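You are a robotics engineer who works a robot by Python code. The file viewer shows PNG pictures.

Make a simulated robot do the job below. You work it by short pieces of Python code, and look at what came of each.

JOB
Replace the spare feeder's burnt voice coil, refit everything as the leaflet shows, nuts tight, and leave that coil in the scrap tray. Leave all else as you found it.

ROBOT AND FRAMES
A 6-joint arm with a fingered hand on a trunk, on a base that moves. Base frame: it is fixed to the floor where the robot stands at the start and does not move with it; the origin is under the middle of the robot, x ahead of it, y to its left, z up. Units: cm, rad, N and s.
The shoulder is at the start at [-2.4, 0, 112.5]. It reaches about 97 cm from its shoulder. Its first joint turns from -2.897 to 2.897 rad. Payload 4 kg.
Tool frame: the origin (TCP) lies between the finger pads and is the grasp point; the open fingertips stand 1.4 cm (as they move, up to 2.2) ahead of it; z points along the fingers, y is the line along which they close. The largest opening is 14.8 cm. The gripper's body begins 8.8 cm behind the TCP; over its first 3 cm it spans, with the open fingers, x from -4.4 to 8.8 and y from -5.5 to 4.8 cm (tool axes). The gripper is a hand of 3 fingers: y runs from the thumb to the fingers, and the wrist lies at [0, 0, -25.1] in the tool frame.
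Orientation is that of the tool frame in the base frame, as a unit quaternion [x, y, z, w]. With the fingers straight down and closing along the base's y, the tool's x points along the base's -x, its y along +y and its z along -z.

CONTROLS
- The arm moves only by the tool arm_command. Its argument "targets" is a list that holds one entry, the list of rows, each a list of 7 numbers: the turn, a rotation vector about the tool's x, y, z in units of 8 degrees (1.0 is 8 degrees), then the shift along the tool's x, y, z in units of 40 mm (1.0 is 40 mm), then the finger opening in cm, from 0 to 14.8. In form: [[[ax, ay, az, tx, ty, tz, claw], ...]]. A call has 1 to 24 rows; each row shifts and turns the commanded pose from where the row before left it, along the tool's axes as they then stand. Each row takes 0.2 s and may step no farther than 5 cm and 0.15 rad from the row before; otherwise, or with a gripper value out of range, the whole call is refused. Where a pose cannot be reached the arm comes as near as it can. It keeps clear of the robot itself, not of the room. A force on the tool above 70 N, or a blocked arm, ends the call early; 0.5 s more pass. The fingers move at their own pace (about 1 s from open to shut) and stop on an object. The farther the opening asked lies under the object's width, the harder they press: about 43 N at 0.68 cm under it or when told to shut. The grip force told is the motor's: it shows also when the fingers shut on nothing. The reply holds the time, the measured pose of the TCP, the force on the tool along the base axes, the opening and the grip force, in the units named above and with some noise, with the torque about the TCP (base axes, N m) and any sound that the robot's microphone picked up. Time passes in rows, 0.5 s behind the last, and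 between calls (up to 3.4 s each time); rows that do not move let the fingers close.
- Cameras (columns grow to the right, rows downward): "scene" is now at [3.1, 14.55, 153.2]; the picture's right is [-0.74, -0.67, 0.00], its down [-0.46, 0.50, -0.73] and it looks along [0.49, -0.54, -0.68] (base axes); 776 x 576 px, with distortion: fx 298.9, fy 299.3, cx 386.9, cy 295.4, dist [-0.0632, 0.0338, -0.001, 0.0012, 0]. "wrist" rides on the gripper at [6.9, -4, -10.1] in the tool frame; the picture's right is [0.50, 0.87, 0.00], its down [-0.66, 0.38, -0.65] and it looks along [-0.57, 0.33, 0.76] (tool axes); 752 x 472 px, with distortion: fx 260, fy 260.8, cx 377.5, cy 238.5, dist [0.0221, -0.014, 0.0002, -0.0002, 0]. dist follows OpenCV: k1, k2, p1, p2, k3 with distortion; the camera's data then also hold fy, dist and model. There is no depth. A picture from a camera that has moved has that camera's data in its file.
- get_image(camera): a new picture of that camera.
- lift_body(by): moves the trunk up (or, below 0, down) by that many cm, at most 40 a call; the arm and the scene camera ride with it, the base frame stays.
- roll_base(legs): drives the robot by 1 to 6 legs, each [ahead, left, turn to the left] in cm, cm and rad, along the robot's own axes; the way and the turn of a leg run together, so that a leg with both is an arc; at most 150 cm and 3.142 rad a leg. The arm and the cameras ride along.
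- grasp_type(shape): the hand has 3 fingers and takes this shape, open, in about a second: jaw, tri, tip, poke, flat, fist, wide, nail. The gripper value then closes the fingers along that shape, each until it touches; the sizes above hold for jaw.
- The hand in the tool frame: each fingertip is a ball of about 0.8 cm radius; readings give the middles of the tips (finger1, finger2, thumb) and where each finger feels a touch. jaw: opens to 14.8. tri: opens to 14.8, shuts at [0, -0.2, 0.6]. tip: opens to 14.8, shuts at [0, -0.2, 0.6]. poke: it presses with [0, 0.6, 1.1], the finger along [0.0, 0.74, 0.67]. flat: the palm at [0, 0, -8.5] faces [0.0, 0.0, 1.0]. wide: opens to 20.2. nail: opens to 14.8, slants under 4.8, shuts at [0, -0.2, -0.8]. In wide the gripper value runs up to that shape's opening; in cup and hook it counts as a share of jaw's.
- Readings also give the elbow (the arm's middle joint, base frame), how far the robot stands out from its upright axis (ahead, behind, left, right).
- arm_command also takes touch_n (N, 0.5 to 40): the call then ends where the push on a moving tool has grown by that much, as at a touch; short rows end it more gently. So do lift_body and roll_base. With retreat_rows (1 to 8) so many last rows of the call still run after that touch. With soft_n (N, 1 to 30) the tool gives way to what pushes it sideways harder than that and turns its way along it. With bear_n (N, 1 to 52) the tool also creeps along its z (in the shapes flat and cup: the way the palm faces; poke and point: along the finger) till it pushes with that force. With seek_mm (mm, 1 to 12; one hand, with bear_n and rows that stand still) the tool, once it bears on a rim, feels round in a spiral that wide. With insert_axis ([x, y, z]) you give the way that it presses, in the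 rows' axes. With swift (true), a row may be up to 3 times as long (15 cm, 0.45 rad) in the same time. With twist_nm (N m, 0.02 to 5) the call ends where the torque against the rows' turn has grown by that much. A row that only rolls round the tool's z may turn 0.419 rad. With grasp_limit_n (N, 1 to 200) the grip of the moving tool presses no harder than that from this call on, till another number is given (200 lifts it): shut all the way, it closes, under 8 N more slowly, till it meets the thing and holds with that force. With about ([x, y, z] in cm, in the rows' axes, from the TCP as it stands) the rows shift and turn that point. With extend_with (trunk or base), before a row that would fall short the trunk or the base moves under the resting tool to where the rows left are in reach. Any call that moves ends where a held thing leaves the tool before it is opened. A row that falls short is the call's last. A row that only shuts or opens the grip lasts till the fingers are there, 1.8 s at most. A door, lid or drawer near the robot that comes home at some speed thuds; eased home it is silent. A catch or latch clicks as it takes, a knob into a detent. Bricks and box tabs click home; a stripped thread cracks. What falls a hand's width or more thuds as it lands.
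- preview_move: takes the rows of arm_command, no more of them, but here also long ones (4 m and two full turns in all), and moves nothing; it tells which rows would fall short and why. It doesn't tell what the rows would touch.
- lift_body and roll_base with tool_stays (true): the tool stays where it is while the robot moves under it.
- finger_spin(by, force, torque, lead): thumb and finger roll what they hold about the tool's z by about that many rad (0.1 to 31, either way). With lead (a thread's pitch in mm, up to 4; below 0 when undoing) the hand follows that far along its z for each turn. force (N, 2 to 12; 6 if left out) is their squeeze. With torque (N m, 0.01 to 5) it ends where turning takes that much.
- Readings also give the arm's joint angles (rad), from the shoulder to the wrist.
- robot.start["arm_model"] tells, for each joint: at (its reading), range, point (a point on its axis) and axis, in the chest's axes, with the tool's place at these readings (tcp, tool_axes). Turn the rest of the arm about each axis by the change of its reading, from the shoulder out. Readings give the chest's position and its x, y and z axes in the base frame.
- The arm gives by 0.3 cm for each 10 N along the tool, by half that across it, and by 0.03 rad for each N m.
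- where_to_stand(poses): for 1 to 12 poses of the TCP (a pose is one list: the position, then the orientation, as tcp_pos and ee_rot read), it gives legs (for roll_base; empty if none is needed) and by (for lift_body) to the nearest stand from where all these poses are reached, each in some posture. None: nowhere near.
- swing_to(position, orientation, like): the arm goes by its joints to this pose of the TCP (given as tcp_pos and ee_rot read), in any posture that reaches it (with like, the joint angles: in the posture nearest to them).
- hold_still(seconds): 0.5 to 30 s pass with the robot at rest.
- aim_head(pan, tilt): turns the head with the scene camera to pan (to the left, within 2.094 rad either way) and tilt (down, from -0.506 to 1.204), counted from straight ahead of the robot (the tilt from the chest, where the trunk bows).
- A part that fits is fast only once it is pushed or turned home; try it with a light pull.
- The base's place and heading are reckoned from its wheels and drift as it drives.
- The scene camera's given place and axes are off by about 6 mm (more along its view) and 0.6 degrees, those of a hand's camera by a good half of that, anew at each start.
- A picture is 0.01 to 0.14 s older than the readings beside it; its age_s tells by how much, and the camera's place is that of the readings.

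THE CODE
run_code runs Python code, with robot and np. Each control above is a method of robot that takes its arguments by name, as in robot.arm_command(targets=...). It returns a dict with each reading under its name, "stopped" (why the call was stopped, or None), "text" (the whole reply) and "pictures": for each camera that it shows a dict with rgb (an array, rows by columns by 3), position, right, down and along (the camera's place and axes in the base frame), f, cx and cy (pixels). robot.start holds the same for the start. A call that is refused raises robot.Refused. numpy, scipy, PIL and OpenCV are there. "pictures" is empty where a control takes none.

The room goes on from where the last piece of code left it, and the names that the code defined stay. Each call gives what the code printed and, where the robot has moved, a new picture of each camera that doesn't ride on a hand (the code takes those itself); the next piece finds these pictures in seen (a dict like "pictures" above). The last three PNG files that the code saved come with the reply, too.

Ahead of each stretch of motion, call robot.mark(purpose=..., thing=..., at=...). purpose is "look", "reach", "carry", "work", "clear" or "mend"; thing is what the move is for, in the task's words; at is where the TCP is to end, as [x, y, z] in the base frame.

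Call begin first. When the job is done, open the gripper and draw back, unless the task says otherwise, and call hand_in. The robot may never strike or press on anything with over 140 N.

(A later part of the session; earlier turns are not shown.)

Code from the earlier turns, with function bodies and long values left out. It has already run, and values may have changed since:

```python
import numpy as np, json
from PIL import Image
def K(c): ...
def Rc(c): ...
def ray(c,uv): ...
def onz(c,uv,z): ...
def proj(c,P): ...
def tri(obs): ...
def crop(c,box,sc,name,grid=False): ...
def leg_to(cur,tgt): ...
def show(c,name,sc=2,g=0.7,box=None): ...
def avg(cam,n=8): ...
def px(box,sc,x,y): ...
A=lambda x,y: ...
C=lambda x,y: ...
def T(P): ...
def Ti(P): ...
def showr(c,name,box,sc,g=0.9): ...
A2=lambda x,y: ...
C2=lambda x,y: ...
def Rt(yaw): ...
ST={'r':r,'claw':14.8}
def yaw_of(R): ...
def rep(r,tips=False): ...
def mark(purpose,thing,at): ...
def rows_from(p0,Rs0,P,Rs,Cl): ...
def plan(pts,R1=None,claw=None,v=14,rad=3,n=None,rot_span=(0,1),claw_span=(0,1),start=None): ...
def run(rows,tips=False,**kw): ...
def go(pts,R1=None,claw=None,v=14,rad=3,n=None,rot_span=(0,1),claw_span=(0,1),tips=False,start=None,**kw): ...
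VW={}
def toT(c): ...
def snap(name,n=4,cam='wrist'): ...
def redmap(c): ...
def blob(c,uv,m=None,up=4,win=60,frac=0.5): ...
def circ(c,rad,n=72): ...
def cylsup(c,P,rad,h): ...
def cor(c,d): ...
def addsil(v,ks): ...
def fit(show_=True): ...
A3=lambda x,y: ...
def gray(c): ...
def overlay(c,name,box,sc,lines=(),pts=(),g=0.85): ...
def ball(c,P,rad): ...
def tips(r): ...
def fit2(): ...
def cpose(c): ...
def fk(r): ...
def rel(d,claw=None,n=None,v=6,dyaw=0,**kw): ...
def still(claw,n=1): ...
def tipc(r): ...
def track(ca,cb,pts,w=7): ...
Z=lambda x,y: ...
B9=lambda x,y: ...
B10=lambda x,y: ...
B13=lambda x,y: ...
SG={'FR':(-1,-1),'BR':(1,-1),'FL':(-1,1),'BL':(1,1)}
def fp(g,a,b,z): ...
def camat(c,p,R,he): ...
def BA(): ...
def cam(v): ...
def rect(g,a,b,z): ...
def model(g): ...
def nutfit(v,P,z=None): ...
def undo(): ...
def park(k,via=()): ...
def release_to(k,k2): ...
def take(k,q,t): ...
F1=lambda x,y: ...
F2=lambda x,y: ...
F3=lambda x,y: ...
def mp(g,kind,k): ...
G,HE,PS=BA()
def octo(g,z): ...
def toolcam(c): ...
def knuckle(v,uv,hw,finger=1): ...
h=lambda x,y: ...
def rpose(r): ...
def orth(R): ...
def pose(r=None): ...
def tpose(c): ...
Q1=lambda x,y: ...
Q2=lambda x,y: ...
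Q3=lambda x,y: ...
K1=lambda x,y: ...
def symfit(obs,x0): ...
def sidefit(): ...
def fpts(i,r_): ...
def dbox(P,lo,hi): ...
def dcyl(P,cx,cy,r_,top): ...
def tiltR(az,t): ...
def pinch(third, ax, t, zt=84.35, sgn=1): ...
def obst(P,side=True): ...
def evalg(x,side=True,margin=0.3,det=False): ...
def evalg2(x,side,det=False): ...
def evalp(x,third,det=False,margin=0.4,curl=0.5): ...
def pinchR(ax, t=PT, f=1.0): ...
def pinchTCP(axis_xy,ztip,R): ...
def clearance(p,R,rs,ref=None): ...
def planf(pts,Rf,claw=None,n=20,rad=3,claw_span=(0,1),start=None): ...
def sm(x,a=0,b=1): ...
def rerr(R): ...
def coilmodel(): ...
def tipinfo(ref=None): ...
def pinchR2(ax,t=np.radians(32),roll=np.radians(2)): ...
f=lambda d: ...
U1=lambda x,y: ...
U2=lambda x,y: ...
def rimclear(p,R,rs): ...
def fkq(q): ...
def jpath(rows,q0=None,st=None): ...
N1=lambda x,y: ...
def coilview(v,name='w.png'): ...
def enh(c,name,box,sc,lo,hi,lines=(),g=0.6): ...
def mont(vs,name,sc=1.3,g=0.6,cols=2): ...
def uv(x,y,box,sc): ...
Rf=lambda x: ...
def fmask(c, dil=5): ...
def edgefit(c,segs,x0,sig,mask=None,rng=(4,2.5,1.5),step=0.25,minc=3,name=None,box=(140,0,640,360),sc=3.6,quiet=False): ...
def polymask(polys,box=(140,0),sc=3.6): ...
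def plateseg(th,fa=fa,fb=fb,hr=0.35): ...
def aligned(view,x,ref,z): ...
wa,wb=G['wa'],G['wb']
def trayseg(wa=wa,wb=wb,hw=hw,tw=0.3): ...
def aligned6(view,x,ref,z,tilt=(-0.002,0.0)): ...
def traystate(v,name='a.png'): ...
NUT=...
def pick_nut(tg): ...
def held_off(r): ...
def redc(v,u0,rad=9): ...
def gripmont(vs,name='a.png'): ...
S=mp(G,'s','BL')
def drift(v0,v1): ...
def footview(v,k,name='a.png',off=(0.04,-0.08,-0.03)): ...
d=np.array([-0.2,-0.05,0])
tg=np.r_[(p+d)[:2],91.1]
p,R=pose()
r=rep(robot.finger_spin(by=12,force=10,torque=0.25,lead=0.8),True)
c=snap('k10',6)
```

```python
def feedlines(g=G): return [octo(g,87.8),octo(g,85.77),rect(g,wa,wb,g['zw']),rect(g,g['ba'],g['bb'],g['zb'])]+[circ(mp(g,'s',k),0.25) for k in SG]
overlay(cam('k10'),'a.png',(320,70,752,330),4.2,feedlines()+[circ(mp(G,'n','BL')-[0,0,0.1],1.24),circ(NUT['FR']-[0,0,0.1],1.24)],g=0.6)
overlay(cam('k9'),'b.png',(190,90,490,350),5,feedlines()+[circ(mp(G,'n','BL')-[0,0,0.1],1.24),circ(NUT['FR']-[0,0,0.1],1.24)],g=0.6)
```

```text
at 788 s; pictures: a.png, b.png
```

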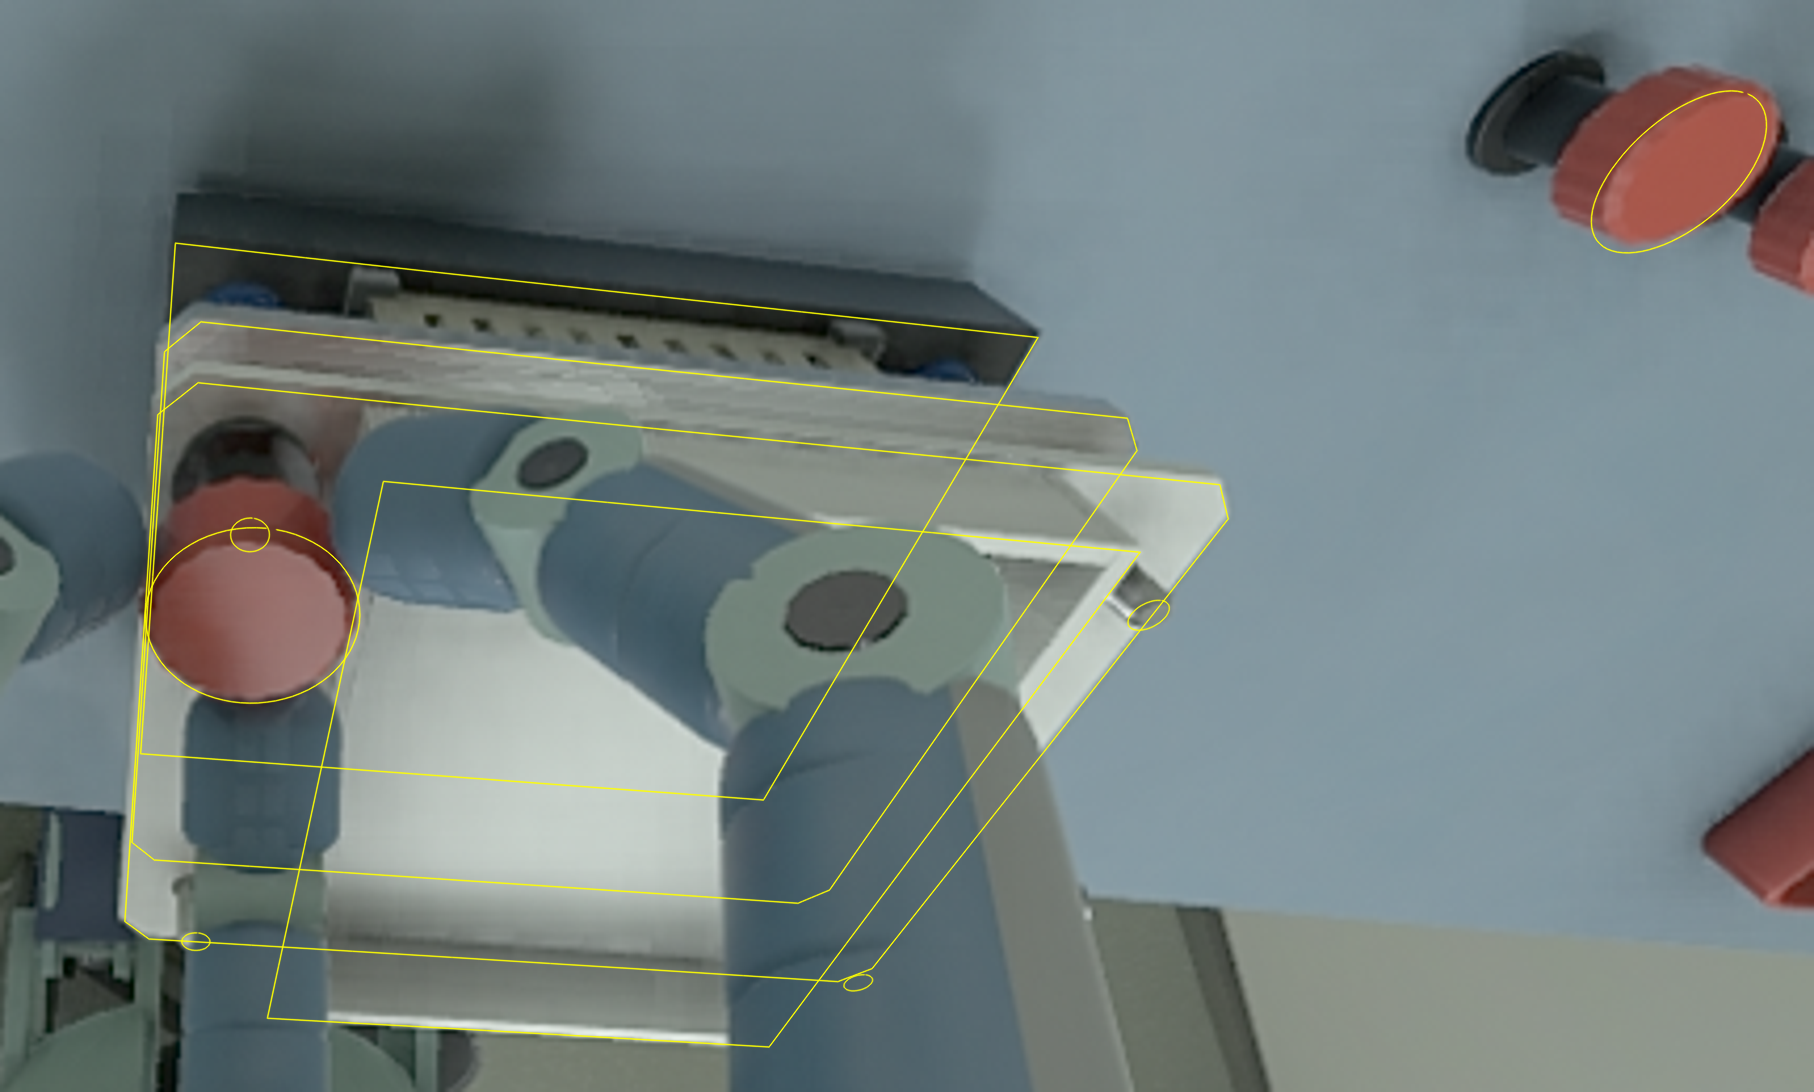

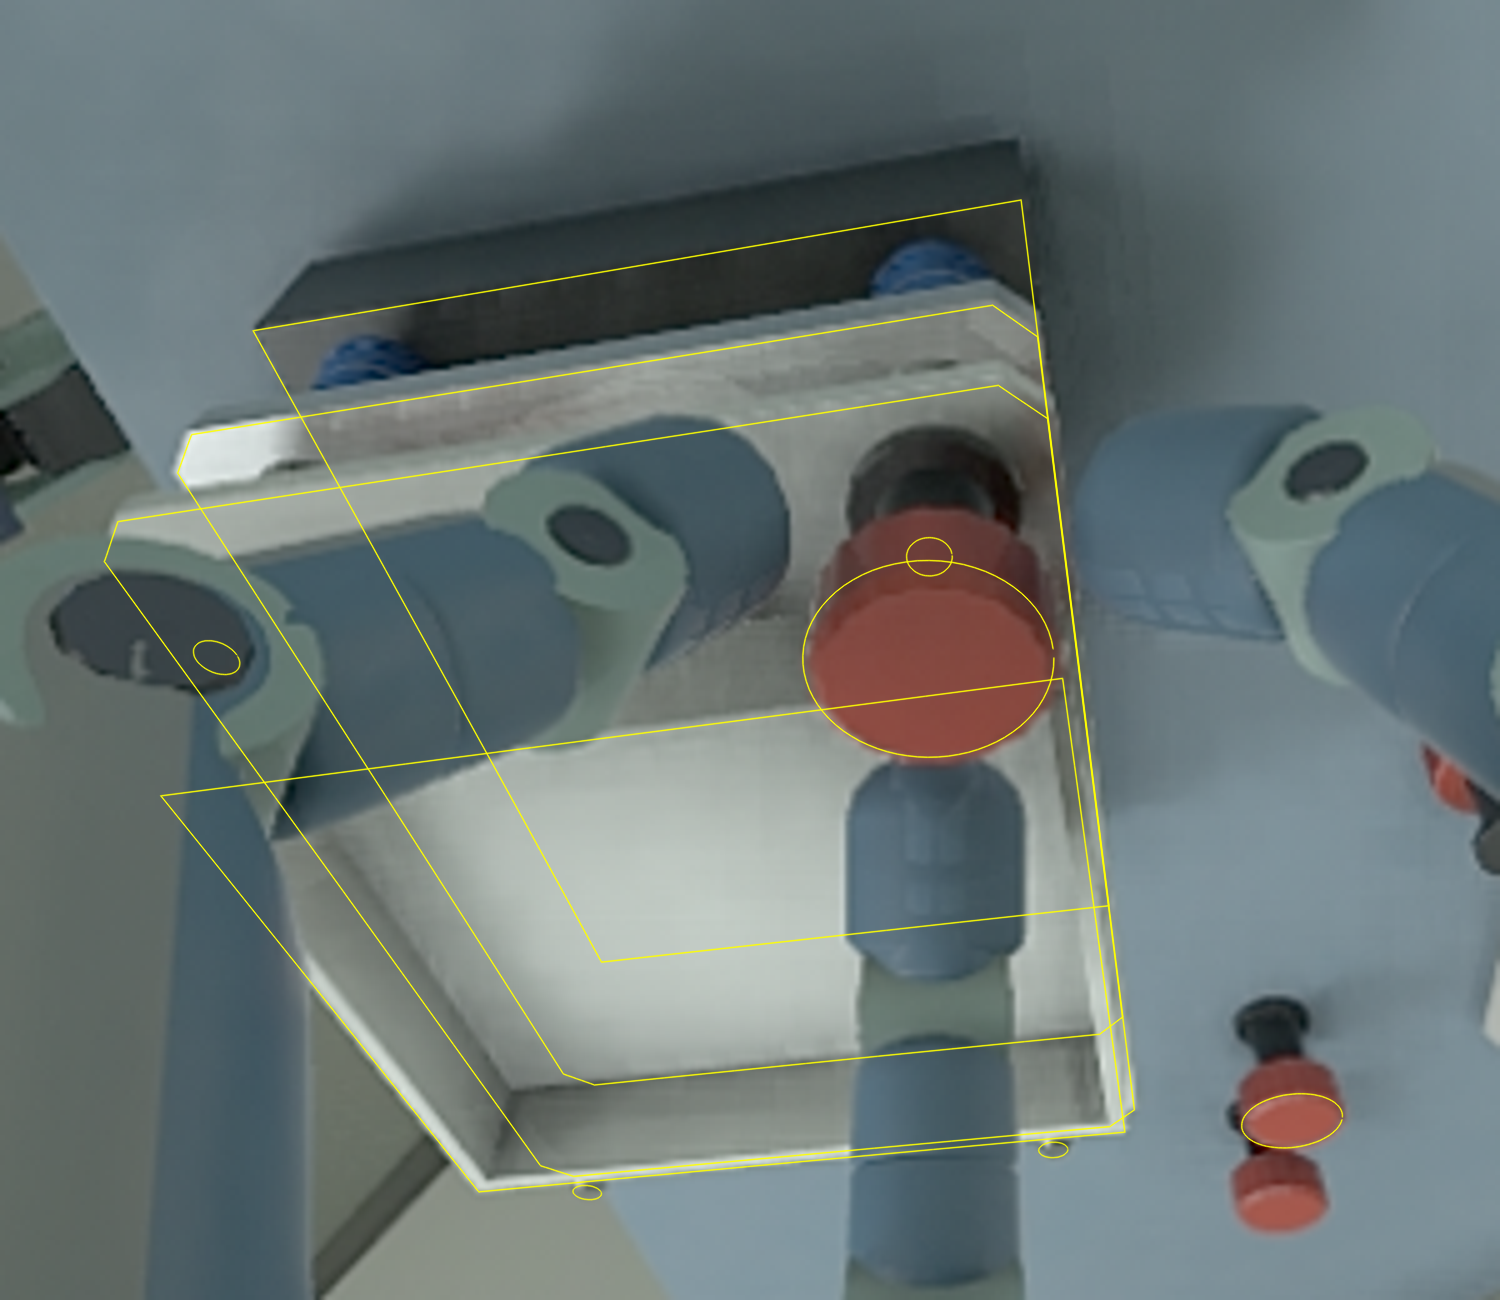

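```python
p,R=pose()
mark('work','red thumb nut',[69.26,-27.44,91.1])
r=go([[69.27,-27.43,91.12]],yaw_of(R),3.4,n=3)
r=run(still(0,1),tips=True,grasp_limit_n=15)
c=snap('k11',5)
rows=[[0,0,0.06/np.radians(8),0,0,0,0.0]]*10
r=run(rows,tips=True,twist_nm=0.25)
c=snap('k12',5)
ims=[np.array(Image.fromarray((np.clip(VW[v]['rgb'][150:260,320:440]/255.,0,1)**0.6*255).astype(np.uint8)).resize((840,770),Image.BICUBIC)) for v in ('k11','k12')]
Image.fromarray(np.hstack(ims)).save('a.png')
```

```text
t=788.7 p [ 69.21 -27.49  91.05] yaw 2.734 tilt [-0.002, 0.002] F [-0.18 -0.08 -0.3 ] M [ 0.   -0.01 -0.02] gap 3.33 gf 0.1 | stop: None
     joints allow a turn about the tool's z of: [0.873, -5.061]
t=789.8 p [ 69.22 -27.48  91.04] yaw 2.734 tilt [-0.002, 0.002] F [ 0.67  1.41 -0.3 ] M [ 0.04 -0.04 -0.02] gap 2.1 gf 10.2 | stop: None
     mean force: [0.14, -0.07, 0.48]
     fingertips: [[1.51, 0.82, 0.54], [-1.47, 0.77, 0.56], [0.03, -1.82, 0.64]]
     touch: [[1.07, 0.52, 0.51], [-0.93, 0.55, 0.6], [-0.06, -1.31, 0.65]]
     joints allow a turn about the tool's z of: [0.873, -5.061]
t=792.5 p [ 69.2  -27.46  90.98] yaw 2.310 tilt [-0.003, 0.003] F [-0.39 -0.84 -0.1 ] M [ 0.04 -0.01  0.23] gap 2.1 gf 14.8 | stop: stopped in row 8: the torque grew by the amount asked; the commanded pose is now the measured one
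     fingertips: [[1.67, 0.59, 0.51], [-1.28, 1.14, 0.49], [0.03, -1.82, 0.64]]
     touch: [[1.07, 0.43, 0.43], [-0.98, 0.67, 0.46], [-0.02, -1.36, 0.55]]
     joints allow a turn about the tool's z of: [0.349, -5.411]
     stopped in row 8: the torque grew by the amount asked; the commanded pose is now the measured one
at 792 s; pictures: scene, a.png
```

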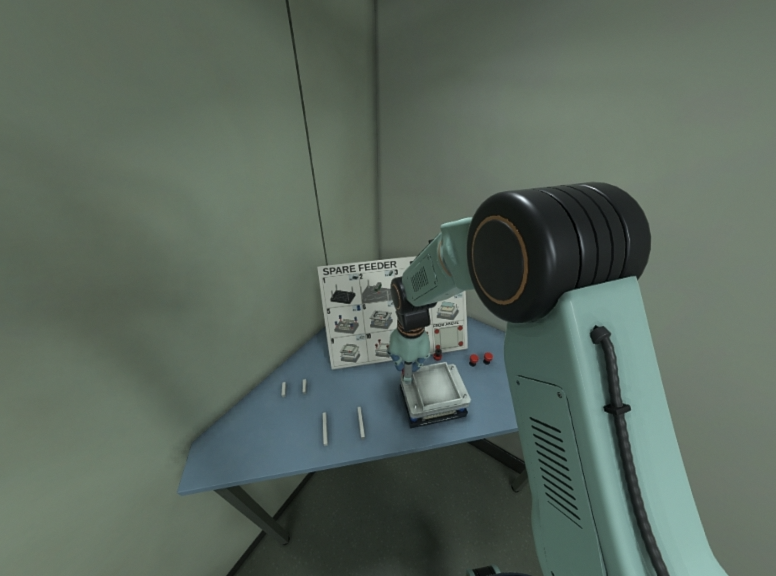

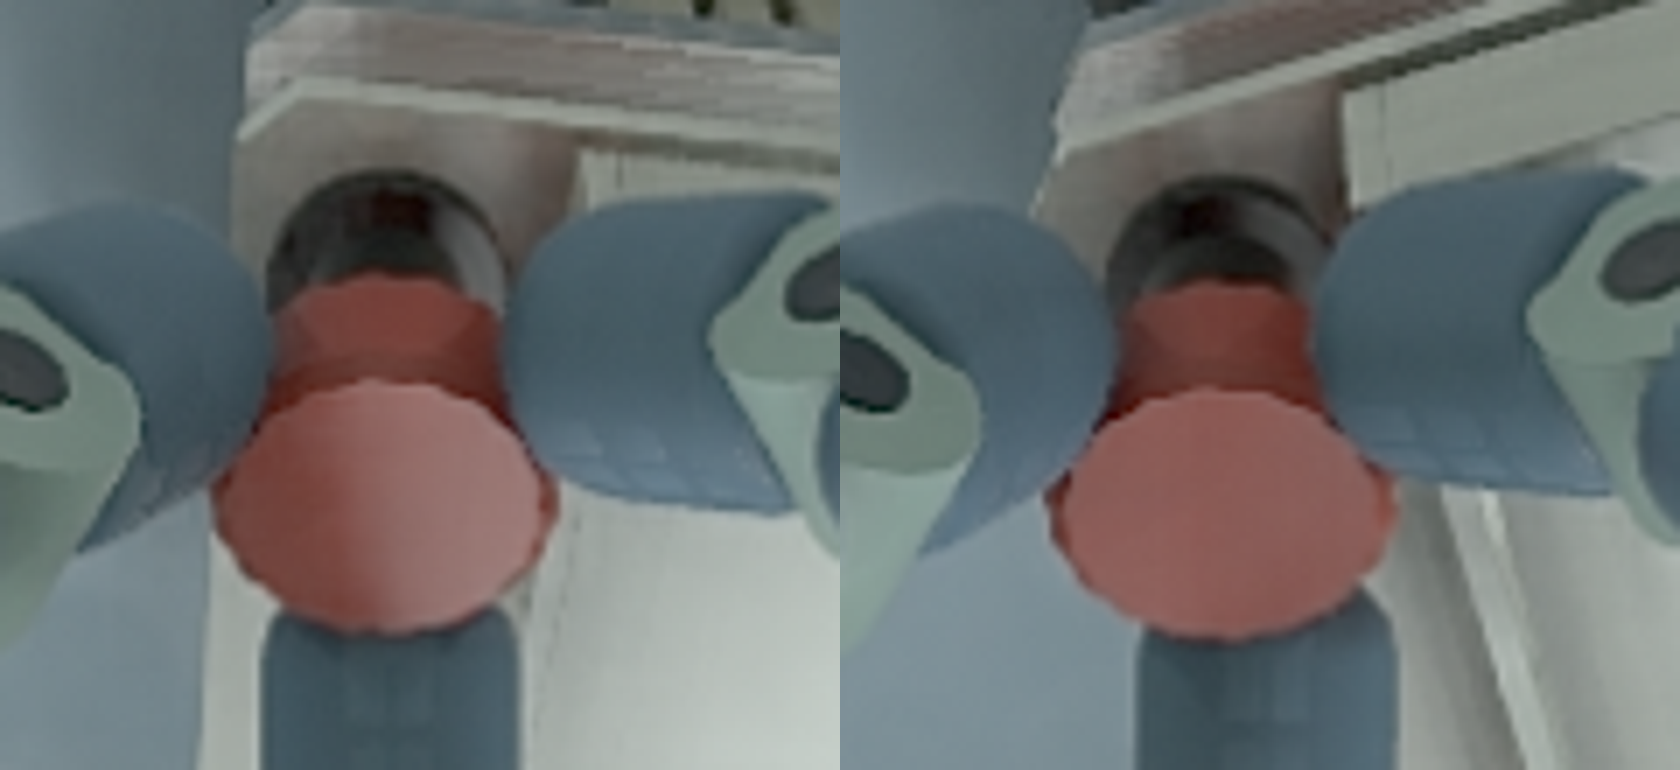

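```python
def unwrap_yaw(R):
    y=yaw_of(R); return y-2*np.pi if y>1.6 else y
def fetch(key,claw=4.2,n=20):
    p,R=pose(); mark('clear','red thumb nut',p+[0,0,3])
    run(still(claw,1))
    p,R=pose(); y0=unwrap_yaw(R); tg=NUT[key]+[0,0,2.4]
    mark('reach','red thumb nut',tg)
    rows=planf([[p[0],p[1],95.0],[tg[0],tg[1],94.5],tg],lambda x:Rt(y0+(0.003-y0)*sm(x,0.12,0.85)),claw,n=n,rad=2.2)
    return run(rows,swift=True)
r=fetch('BR')
c=snap('m1',5)
print(nutfit('m1',NUT['BR']),nutfit('m1',NUT['BR'],83.12),tpose(c)[0])
show(c,'a.png',2,0.7)
```

```text
t=793.7 p [ 69.18 -27.43  91.09] yaw 2.305 tilt [-0.003, 0.001] F [-0.31 -0.03  2.1 ] M [-0.02 -0.02 -0.01] gap 4.19 gf 0.0 | stop: None
     mean force: [-0.11, -0.38, 0.85]
     joints allow a turn about the tool's z of: [0.349, -5.411]
t=798.0 p [ 74.63 -54.07  85.38] yaw 0.001 tilt [0.002, 0.001] F [ 0.22 -0.23 -0.2 ] M [-0.03 -0.01 -0.01] gap 4.19 gf 0.1 | stop: None
     joints allow a turn about the tool's z of: [4.887, -0.873]
(array([ 74.4 , -54.04,  83.16]), np.float64(0.3566935252623155)) (array([ 74.41, -54.03,  83.12]), np.float64(0.3566658783446667)) [ 74.63 -54.07  85.37]
at 798 s; pictures: scene, a.png
```

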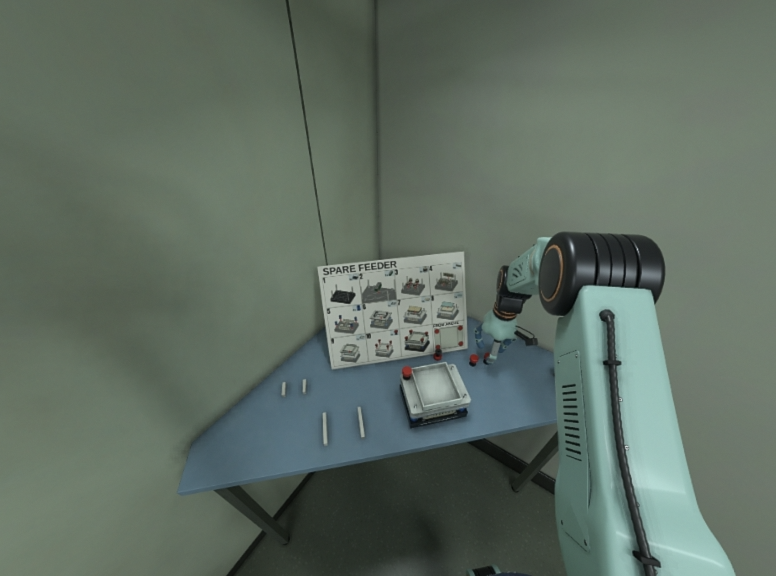

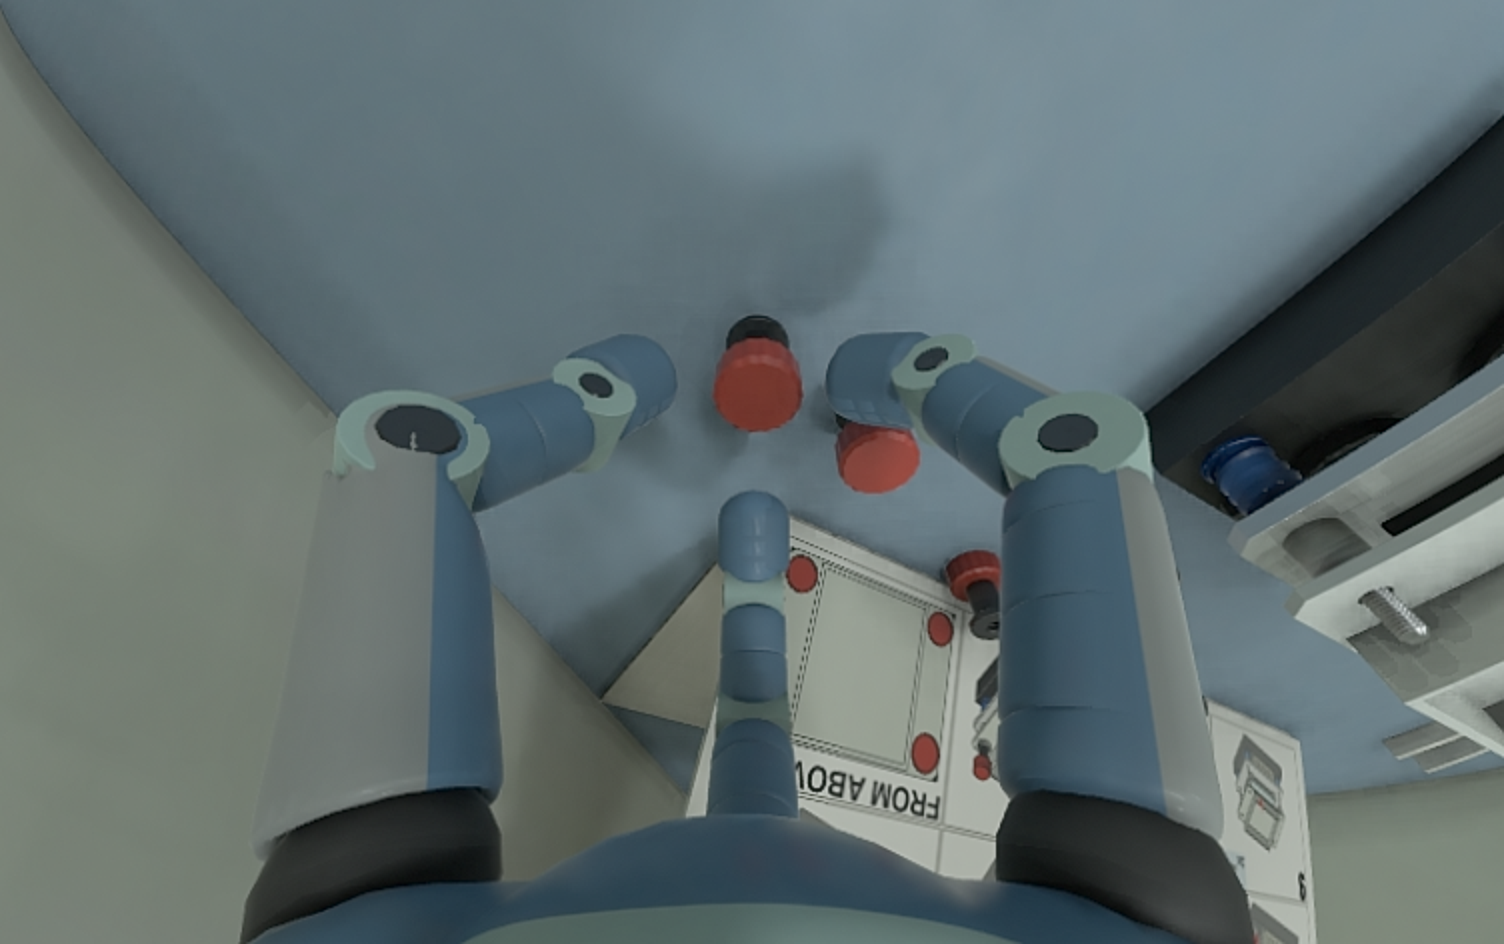

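```python
def pick_nut(tg,key,stud):
    mark('reach','red thumb nut',tg)
    r=go([tg],0.003,3.6,v=6,touch_n=5)
    if r['stopped']: return r
    r=run(still(0,1),tips=True,grasp_limit_n=7)
    c=snap(key+'a',5); p,R=tpose(c); off=nutfit(key+'a',p)[0]-p; print('nut in hand',off)
    if not (1.9<r['finger_gap']<2.55): print('odd gap'); return r
    S=mp(G,'s',stud); mark('carry','red thumb nut',[S[0],S[1],91.3])
    r=go([p+[0,0,1.0]],0.004,n=4,tips=True); snap(key+'b',5); drift(key+'a',key+'b'); gripmont([key+'a',key+'b'])
    return r
r=pick_nut(np.array([74.43,-54.0,83.2]),'m2','FL')
```

```text
t=799.3 p [ 74.4  -54.02  83.23] yaw 0.002 tilt [0.001, 0.003] F [ 0.44 -0.24 -1.  ] M [0.   0.02 0.  ] gap 3.6 gf 0.1 | stop: None
     joints allow a turn about the tool's z of: [4.887, -0.873]
t=800.8 p [ 74.37 -54.02  83.23] yaw 0.001 tilt [-0.006, 0.004] F [-0.41 -0.08  0.2 ] M [-0.01 -0.02  0.01] gap 2.26 gf 6.8 | stop: None
     mean force: [-0.22, 0.12, 0.18]
     fingertips: [[1.62, 0.87, 0.59], [-1.54, 0.81, 0.55], [-0.06, -1.83, 0.53]]
     touch: [[1.11, 0.63, 0.6], [-0.95, 0.58, 0.6], [-0.02, -1.33, 0.51]]
     joints allow a turn about the tool's z of: [4.887, -0.873]
nut in hand [-0.1  -0.1  -0.07]
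t=801.8 p [ 74.37 -54.04  84.22] yaw 0.009 tilt [0.005, 0.001] F [-0.73 -0.56  0.4 ] M [-0.04  0.    0.  ] gap 2.26 gf 6.8 | stop: None
     fingertips: [[1.62, 0.87, 0.59], [-1.54, 0.81, 0.55], [-0.06, -1.83, 0.53]]
     touch: [[1.06, 0.64, 0.57], [-1.01, 0.6, 0.56], [0.06, -1.37, 0.44]]
     joints allow a turn about the tool's z of: [4.887, -0.873]
drift px {'knob': (-0.0, -0.14), 'thumbDIP': (-0.01, 0.01), 'f1DIP': (-0.02, -0.05), 'thumbPIP': (-0.04, -0.0), 'f1PIP': (-0.04, -0.05)}
at 802 s; pictures: scene, a.png
```

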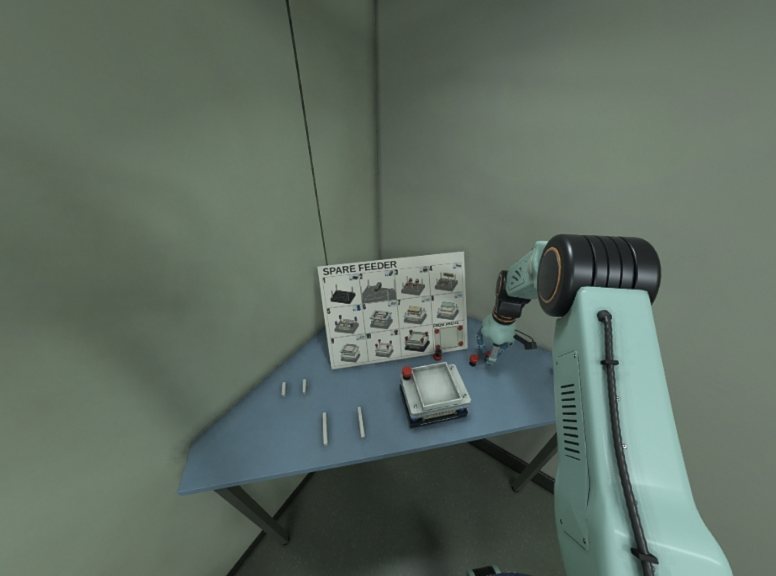

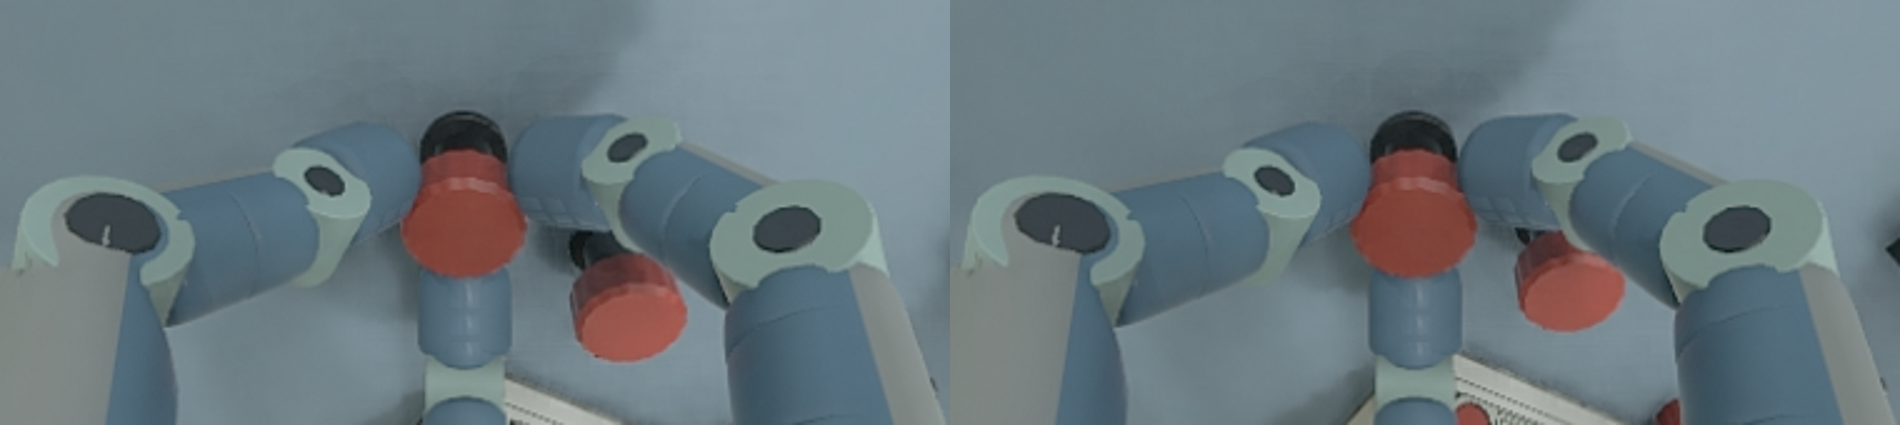

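```python
p,R=pose(); S=mp(G,'s','FL'); OFF=np.array([-0.07,-0.1,-0.08])
tg=np.array([S[0]+0.07,S[1]+0.08,93.1])
r=go([[p[0],p[1],89.5],[69.0,-44.5,94.3],[tg[0],tg[1],94.2],tg],0.004,v=10.5,rad=4,tips=True)
c=snap('m3',6); drift('m2b','m3')
def footview(v,k,name='a.png',off=None):
    off=OFF if off is None else off
    p,R=tpose(VW[v]); top=p+np.array(off); print('nut from stud (model)',(top-mp(G,'s',k))[:2],'top z %.2f'%top[2])
    overlay(cam(v),name,(300,110,460,260),9,[circ(mp(G,'s',k),0.25),circ(np.r_[mp(G,'s',k)[:2],87.8],0.35),circ(top-[0,0,3.05],1.0),circ(top-[0,0,0.1],1.24),octo(G,87.8),rect(G,wa,wb,G['zw'])],g=0.6)
footview('m3','FL'); show(c,'b.png',2,0.7)
```

```text
t=806.1 p [ 60.89 -27.28  93.02] yaw -0.001 tilt [-0.002, -0.004] F [ 0.26 -0.32  0.  ] M [-0.03  0.03 -0.01] gap 2.22 gf 7.0 | stop: None
     fingertips: [[1.7, 0.81, 0.52], [-1.36, 0.86, 0.55], [0.0, -1.86, 0.51]]
     touch: [[1.17, 0.39, 0.54], [-1.01, 0.57, 0.58], [-0.01, -1.49, 0.53]]
     joints allow a turn about the tool's z of: [4.363, -1.571]
drift px {'knob': (-1.69, -0.39), 'thumbDIP': (0.87, 0.62), 'f1DIP': (-1.74, -0.06), 'thumbPIP': (0.29, 0.07), 'f1PIP': (-0.7, -0.52)}
nut from stud (model) [0.03 0.09] top z 92.94
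at 806 s; pictures: scene, a.png, b.png
```

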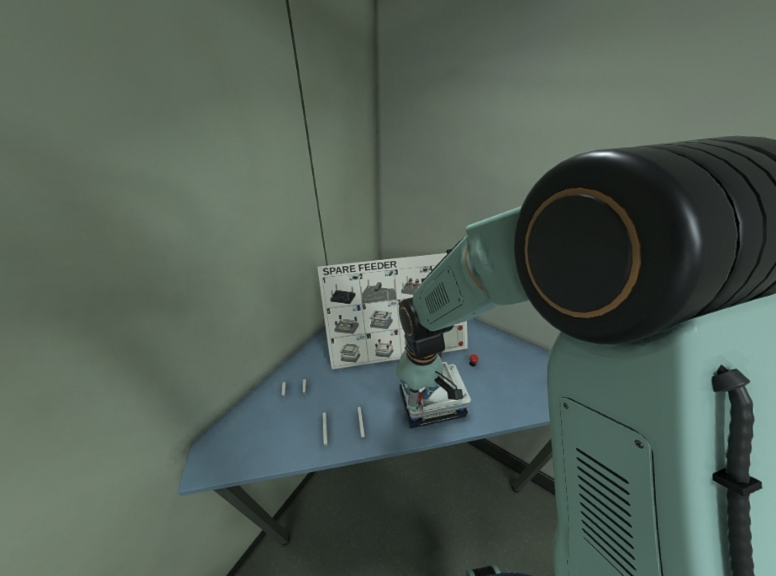

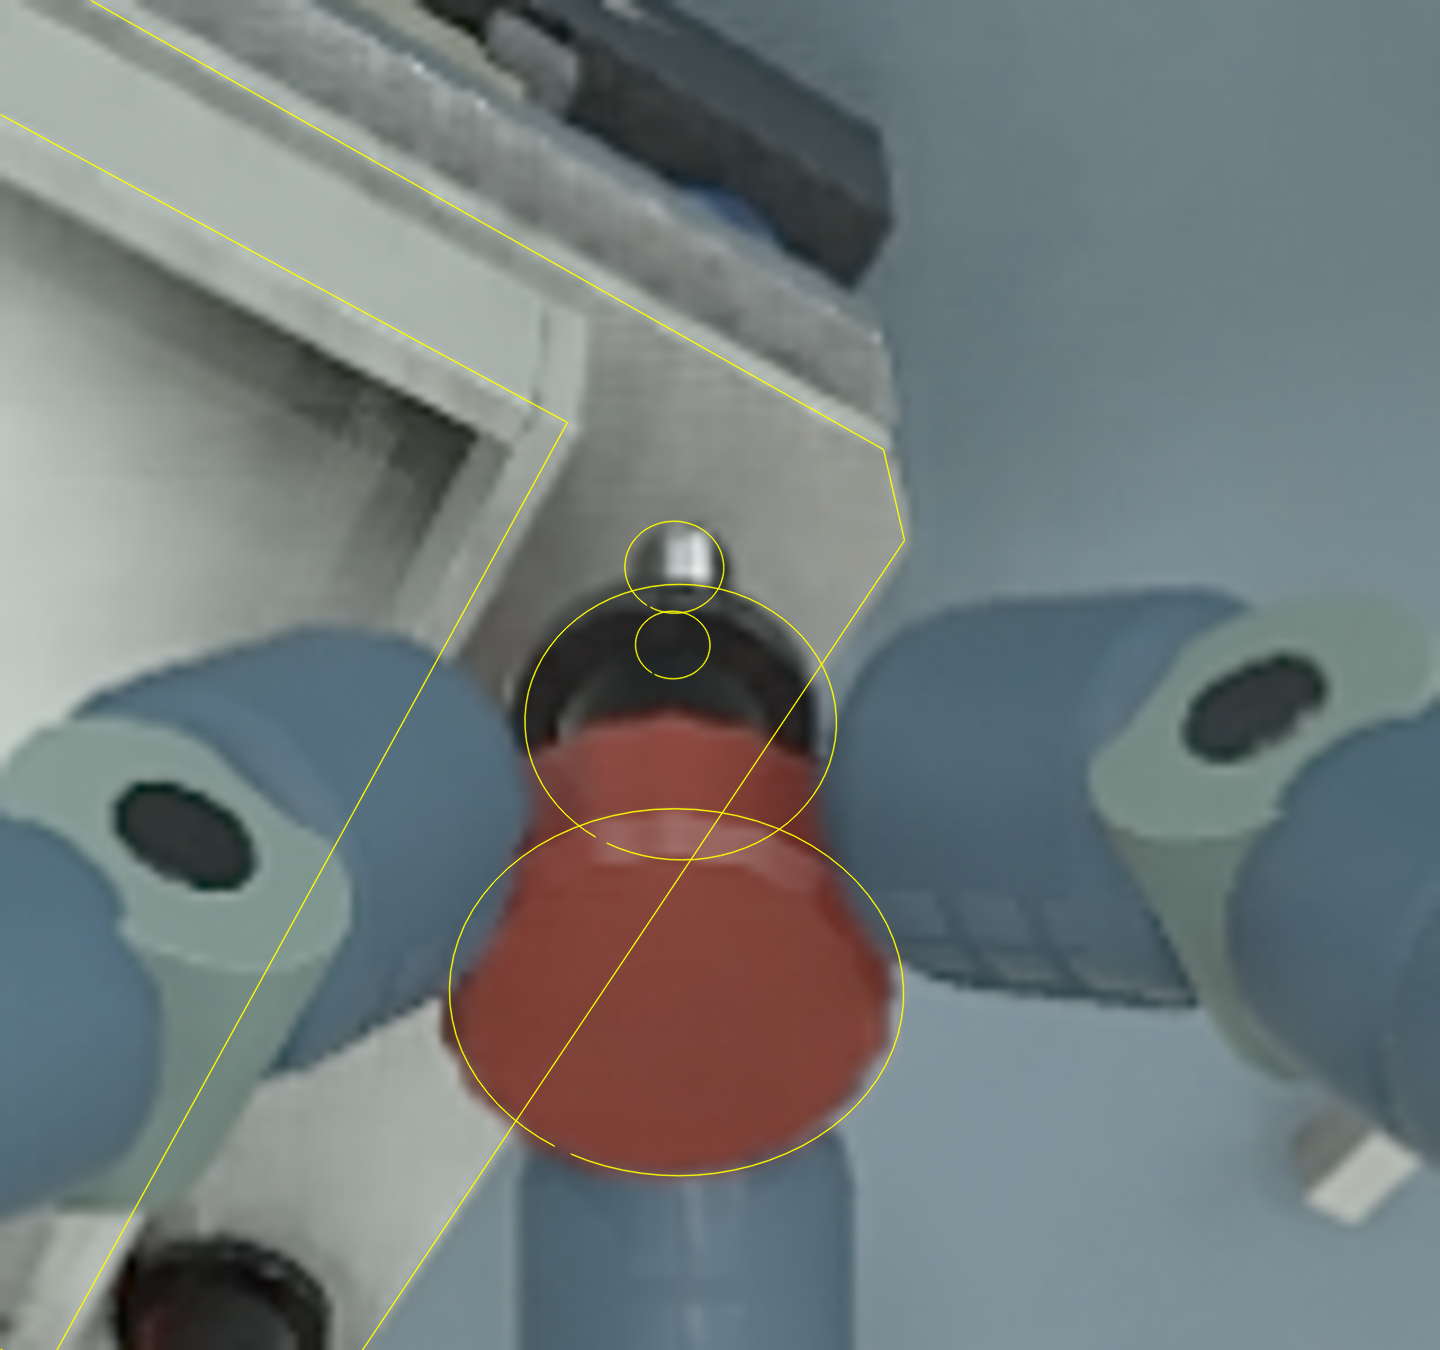

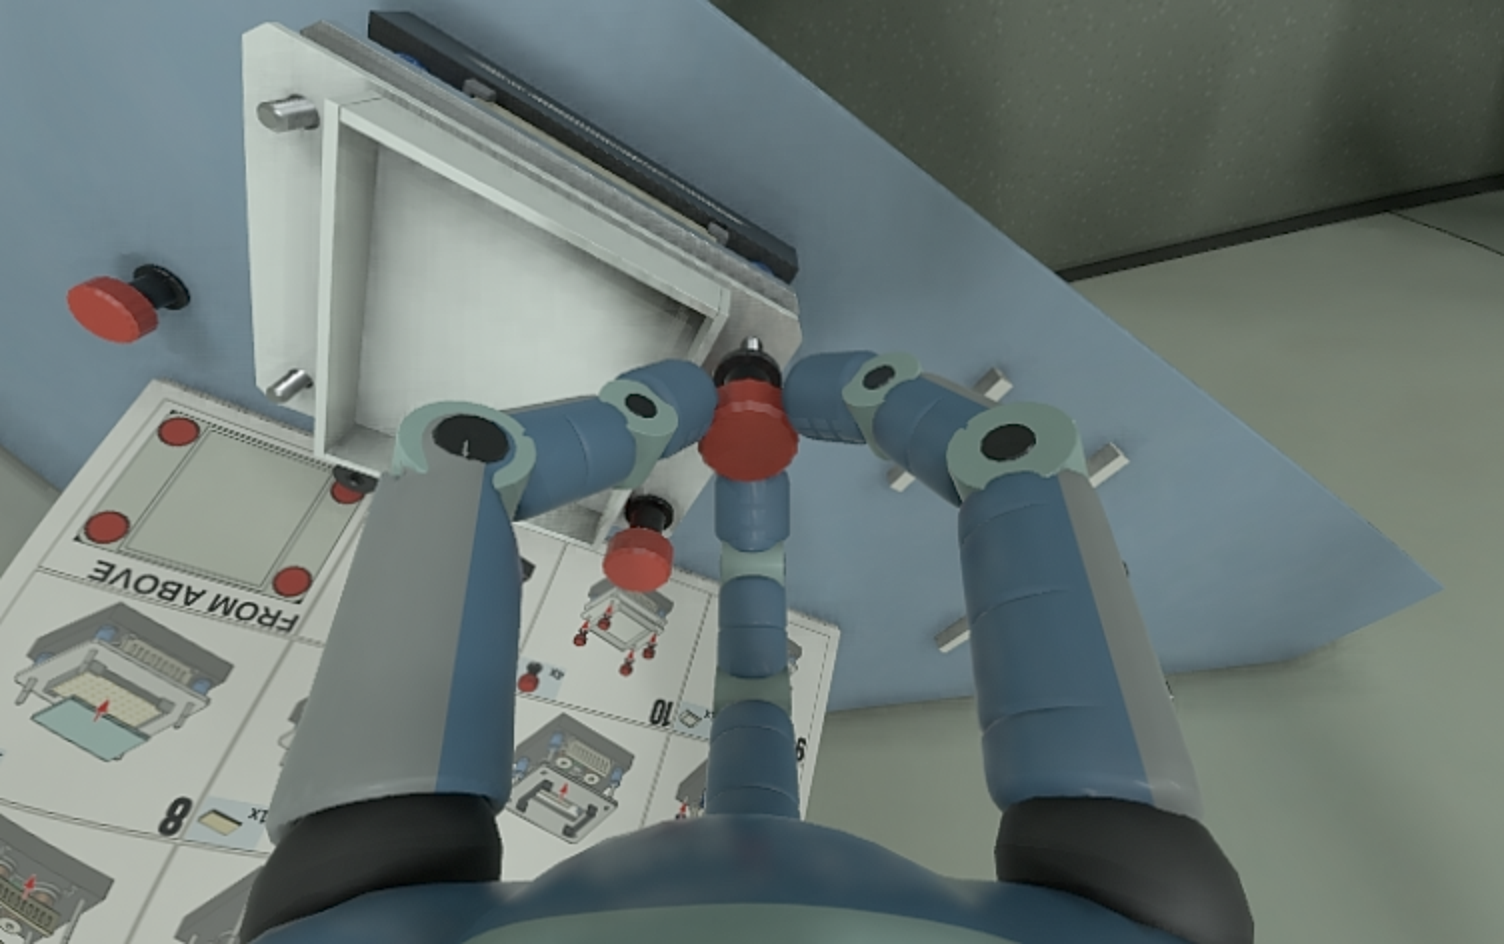

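```python
for v in ['over_FL','at_FL','m3']:
    print(v,nutfit(v,mp(G,'n','BL'))[0])
ims=[]
for v in ['over_FL','m3']:
    c=cam(v); u=proj(c,mp(G,'n','BL')-[0,0,1.5])[0].round().astype(int); box=(u[0]-35,u[1]-35,u[0]+35,u[1]+35)
    overlay(c,'t.png',box,12,[circ(mp(G,'n','BL')-[0,0,3.1],1.0),circ(mp(G,'n','BL')-[0,0,0.1],1.24),octo(G,87.8),rect(G,wa,wb,G['zw'])],g=0.6); ims.append(np.array(Image.open('t.png')))
Image.fromarray(np.hstack(ims)).save('b.png')
p,R=pose()
d=np.array([-0.09,0.02,0]); OFF=np.array([-0.03,-0.17,-0.08])
tg=np.r_[(p+d)[:2],91.2]
r=go([p+d+[0,0,-0.4],tg],0.002,n=9,rad=0.15,touch_n=2,tips=True)
c=snap('m4',6); drift('m3','m4'); footview('m4','FL')
print(nutfit('m4',tpose(c)[0]))
```

```text
over_FL [ 69.33 -27.41  90.84]
at_FL [ 69.02 -27.57  91.13]
m3 [ 69.23 -27.41  90.91]
t=808.4 p [ 60.86 -27.3   91.33] yaw 0.010 tilt [-0.001, -0.004] F [1.26 0.14 0.7 ] M [ 0.   -0.01  0.01] gap 2.22 gf 7.3 | stop: stopped in row 9: the force on the tool changed by as much as was asked; the commanded pose now lies on the row's line, as far along as the tool got
     fingertips: [[1.7, 0.81, 0.52], [-1.43, 0.87, 0.66], [0.0, -1.86, 0.51]]
     touch: [[1.12, 0.4, 0.47], [-0.94, 0.62, 0.63], [0.08, -1.42, 0.52]]
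     joints allow a turn about the tool's z of: [4.363, -1.571]
     stopped in row 9: the force on the tool changed by as much as was asked; the commanded pose now lies on the row's line, as far along as the tool got
drift px {'knob': (0.26, 0.41), 'thumbDIP': (-0.0, -0.02), 'f1DIP': (0.04, 0.37), 'thumbPIP': (0.01, 0.03), 'f1PIP': (-0.18, 0.2)}
nut from stud (model) [0.03 0.  ] top z 91.26
(array([ 60.8 , -27.47,  91.28]), np.float64(0.9348264686043306))
at 808 s; pictures: scene, t.png, b.png, a.png
```

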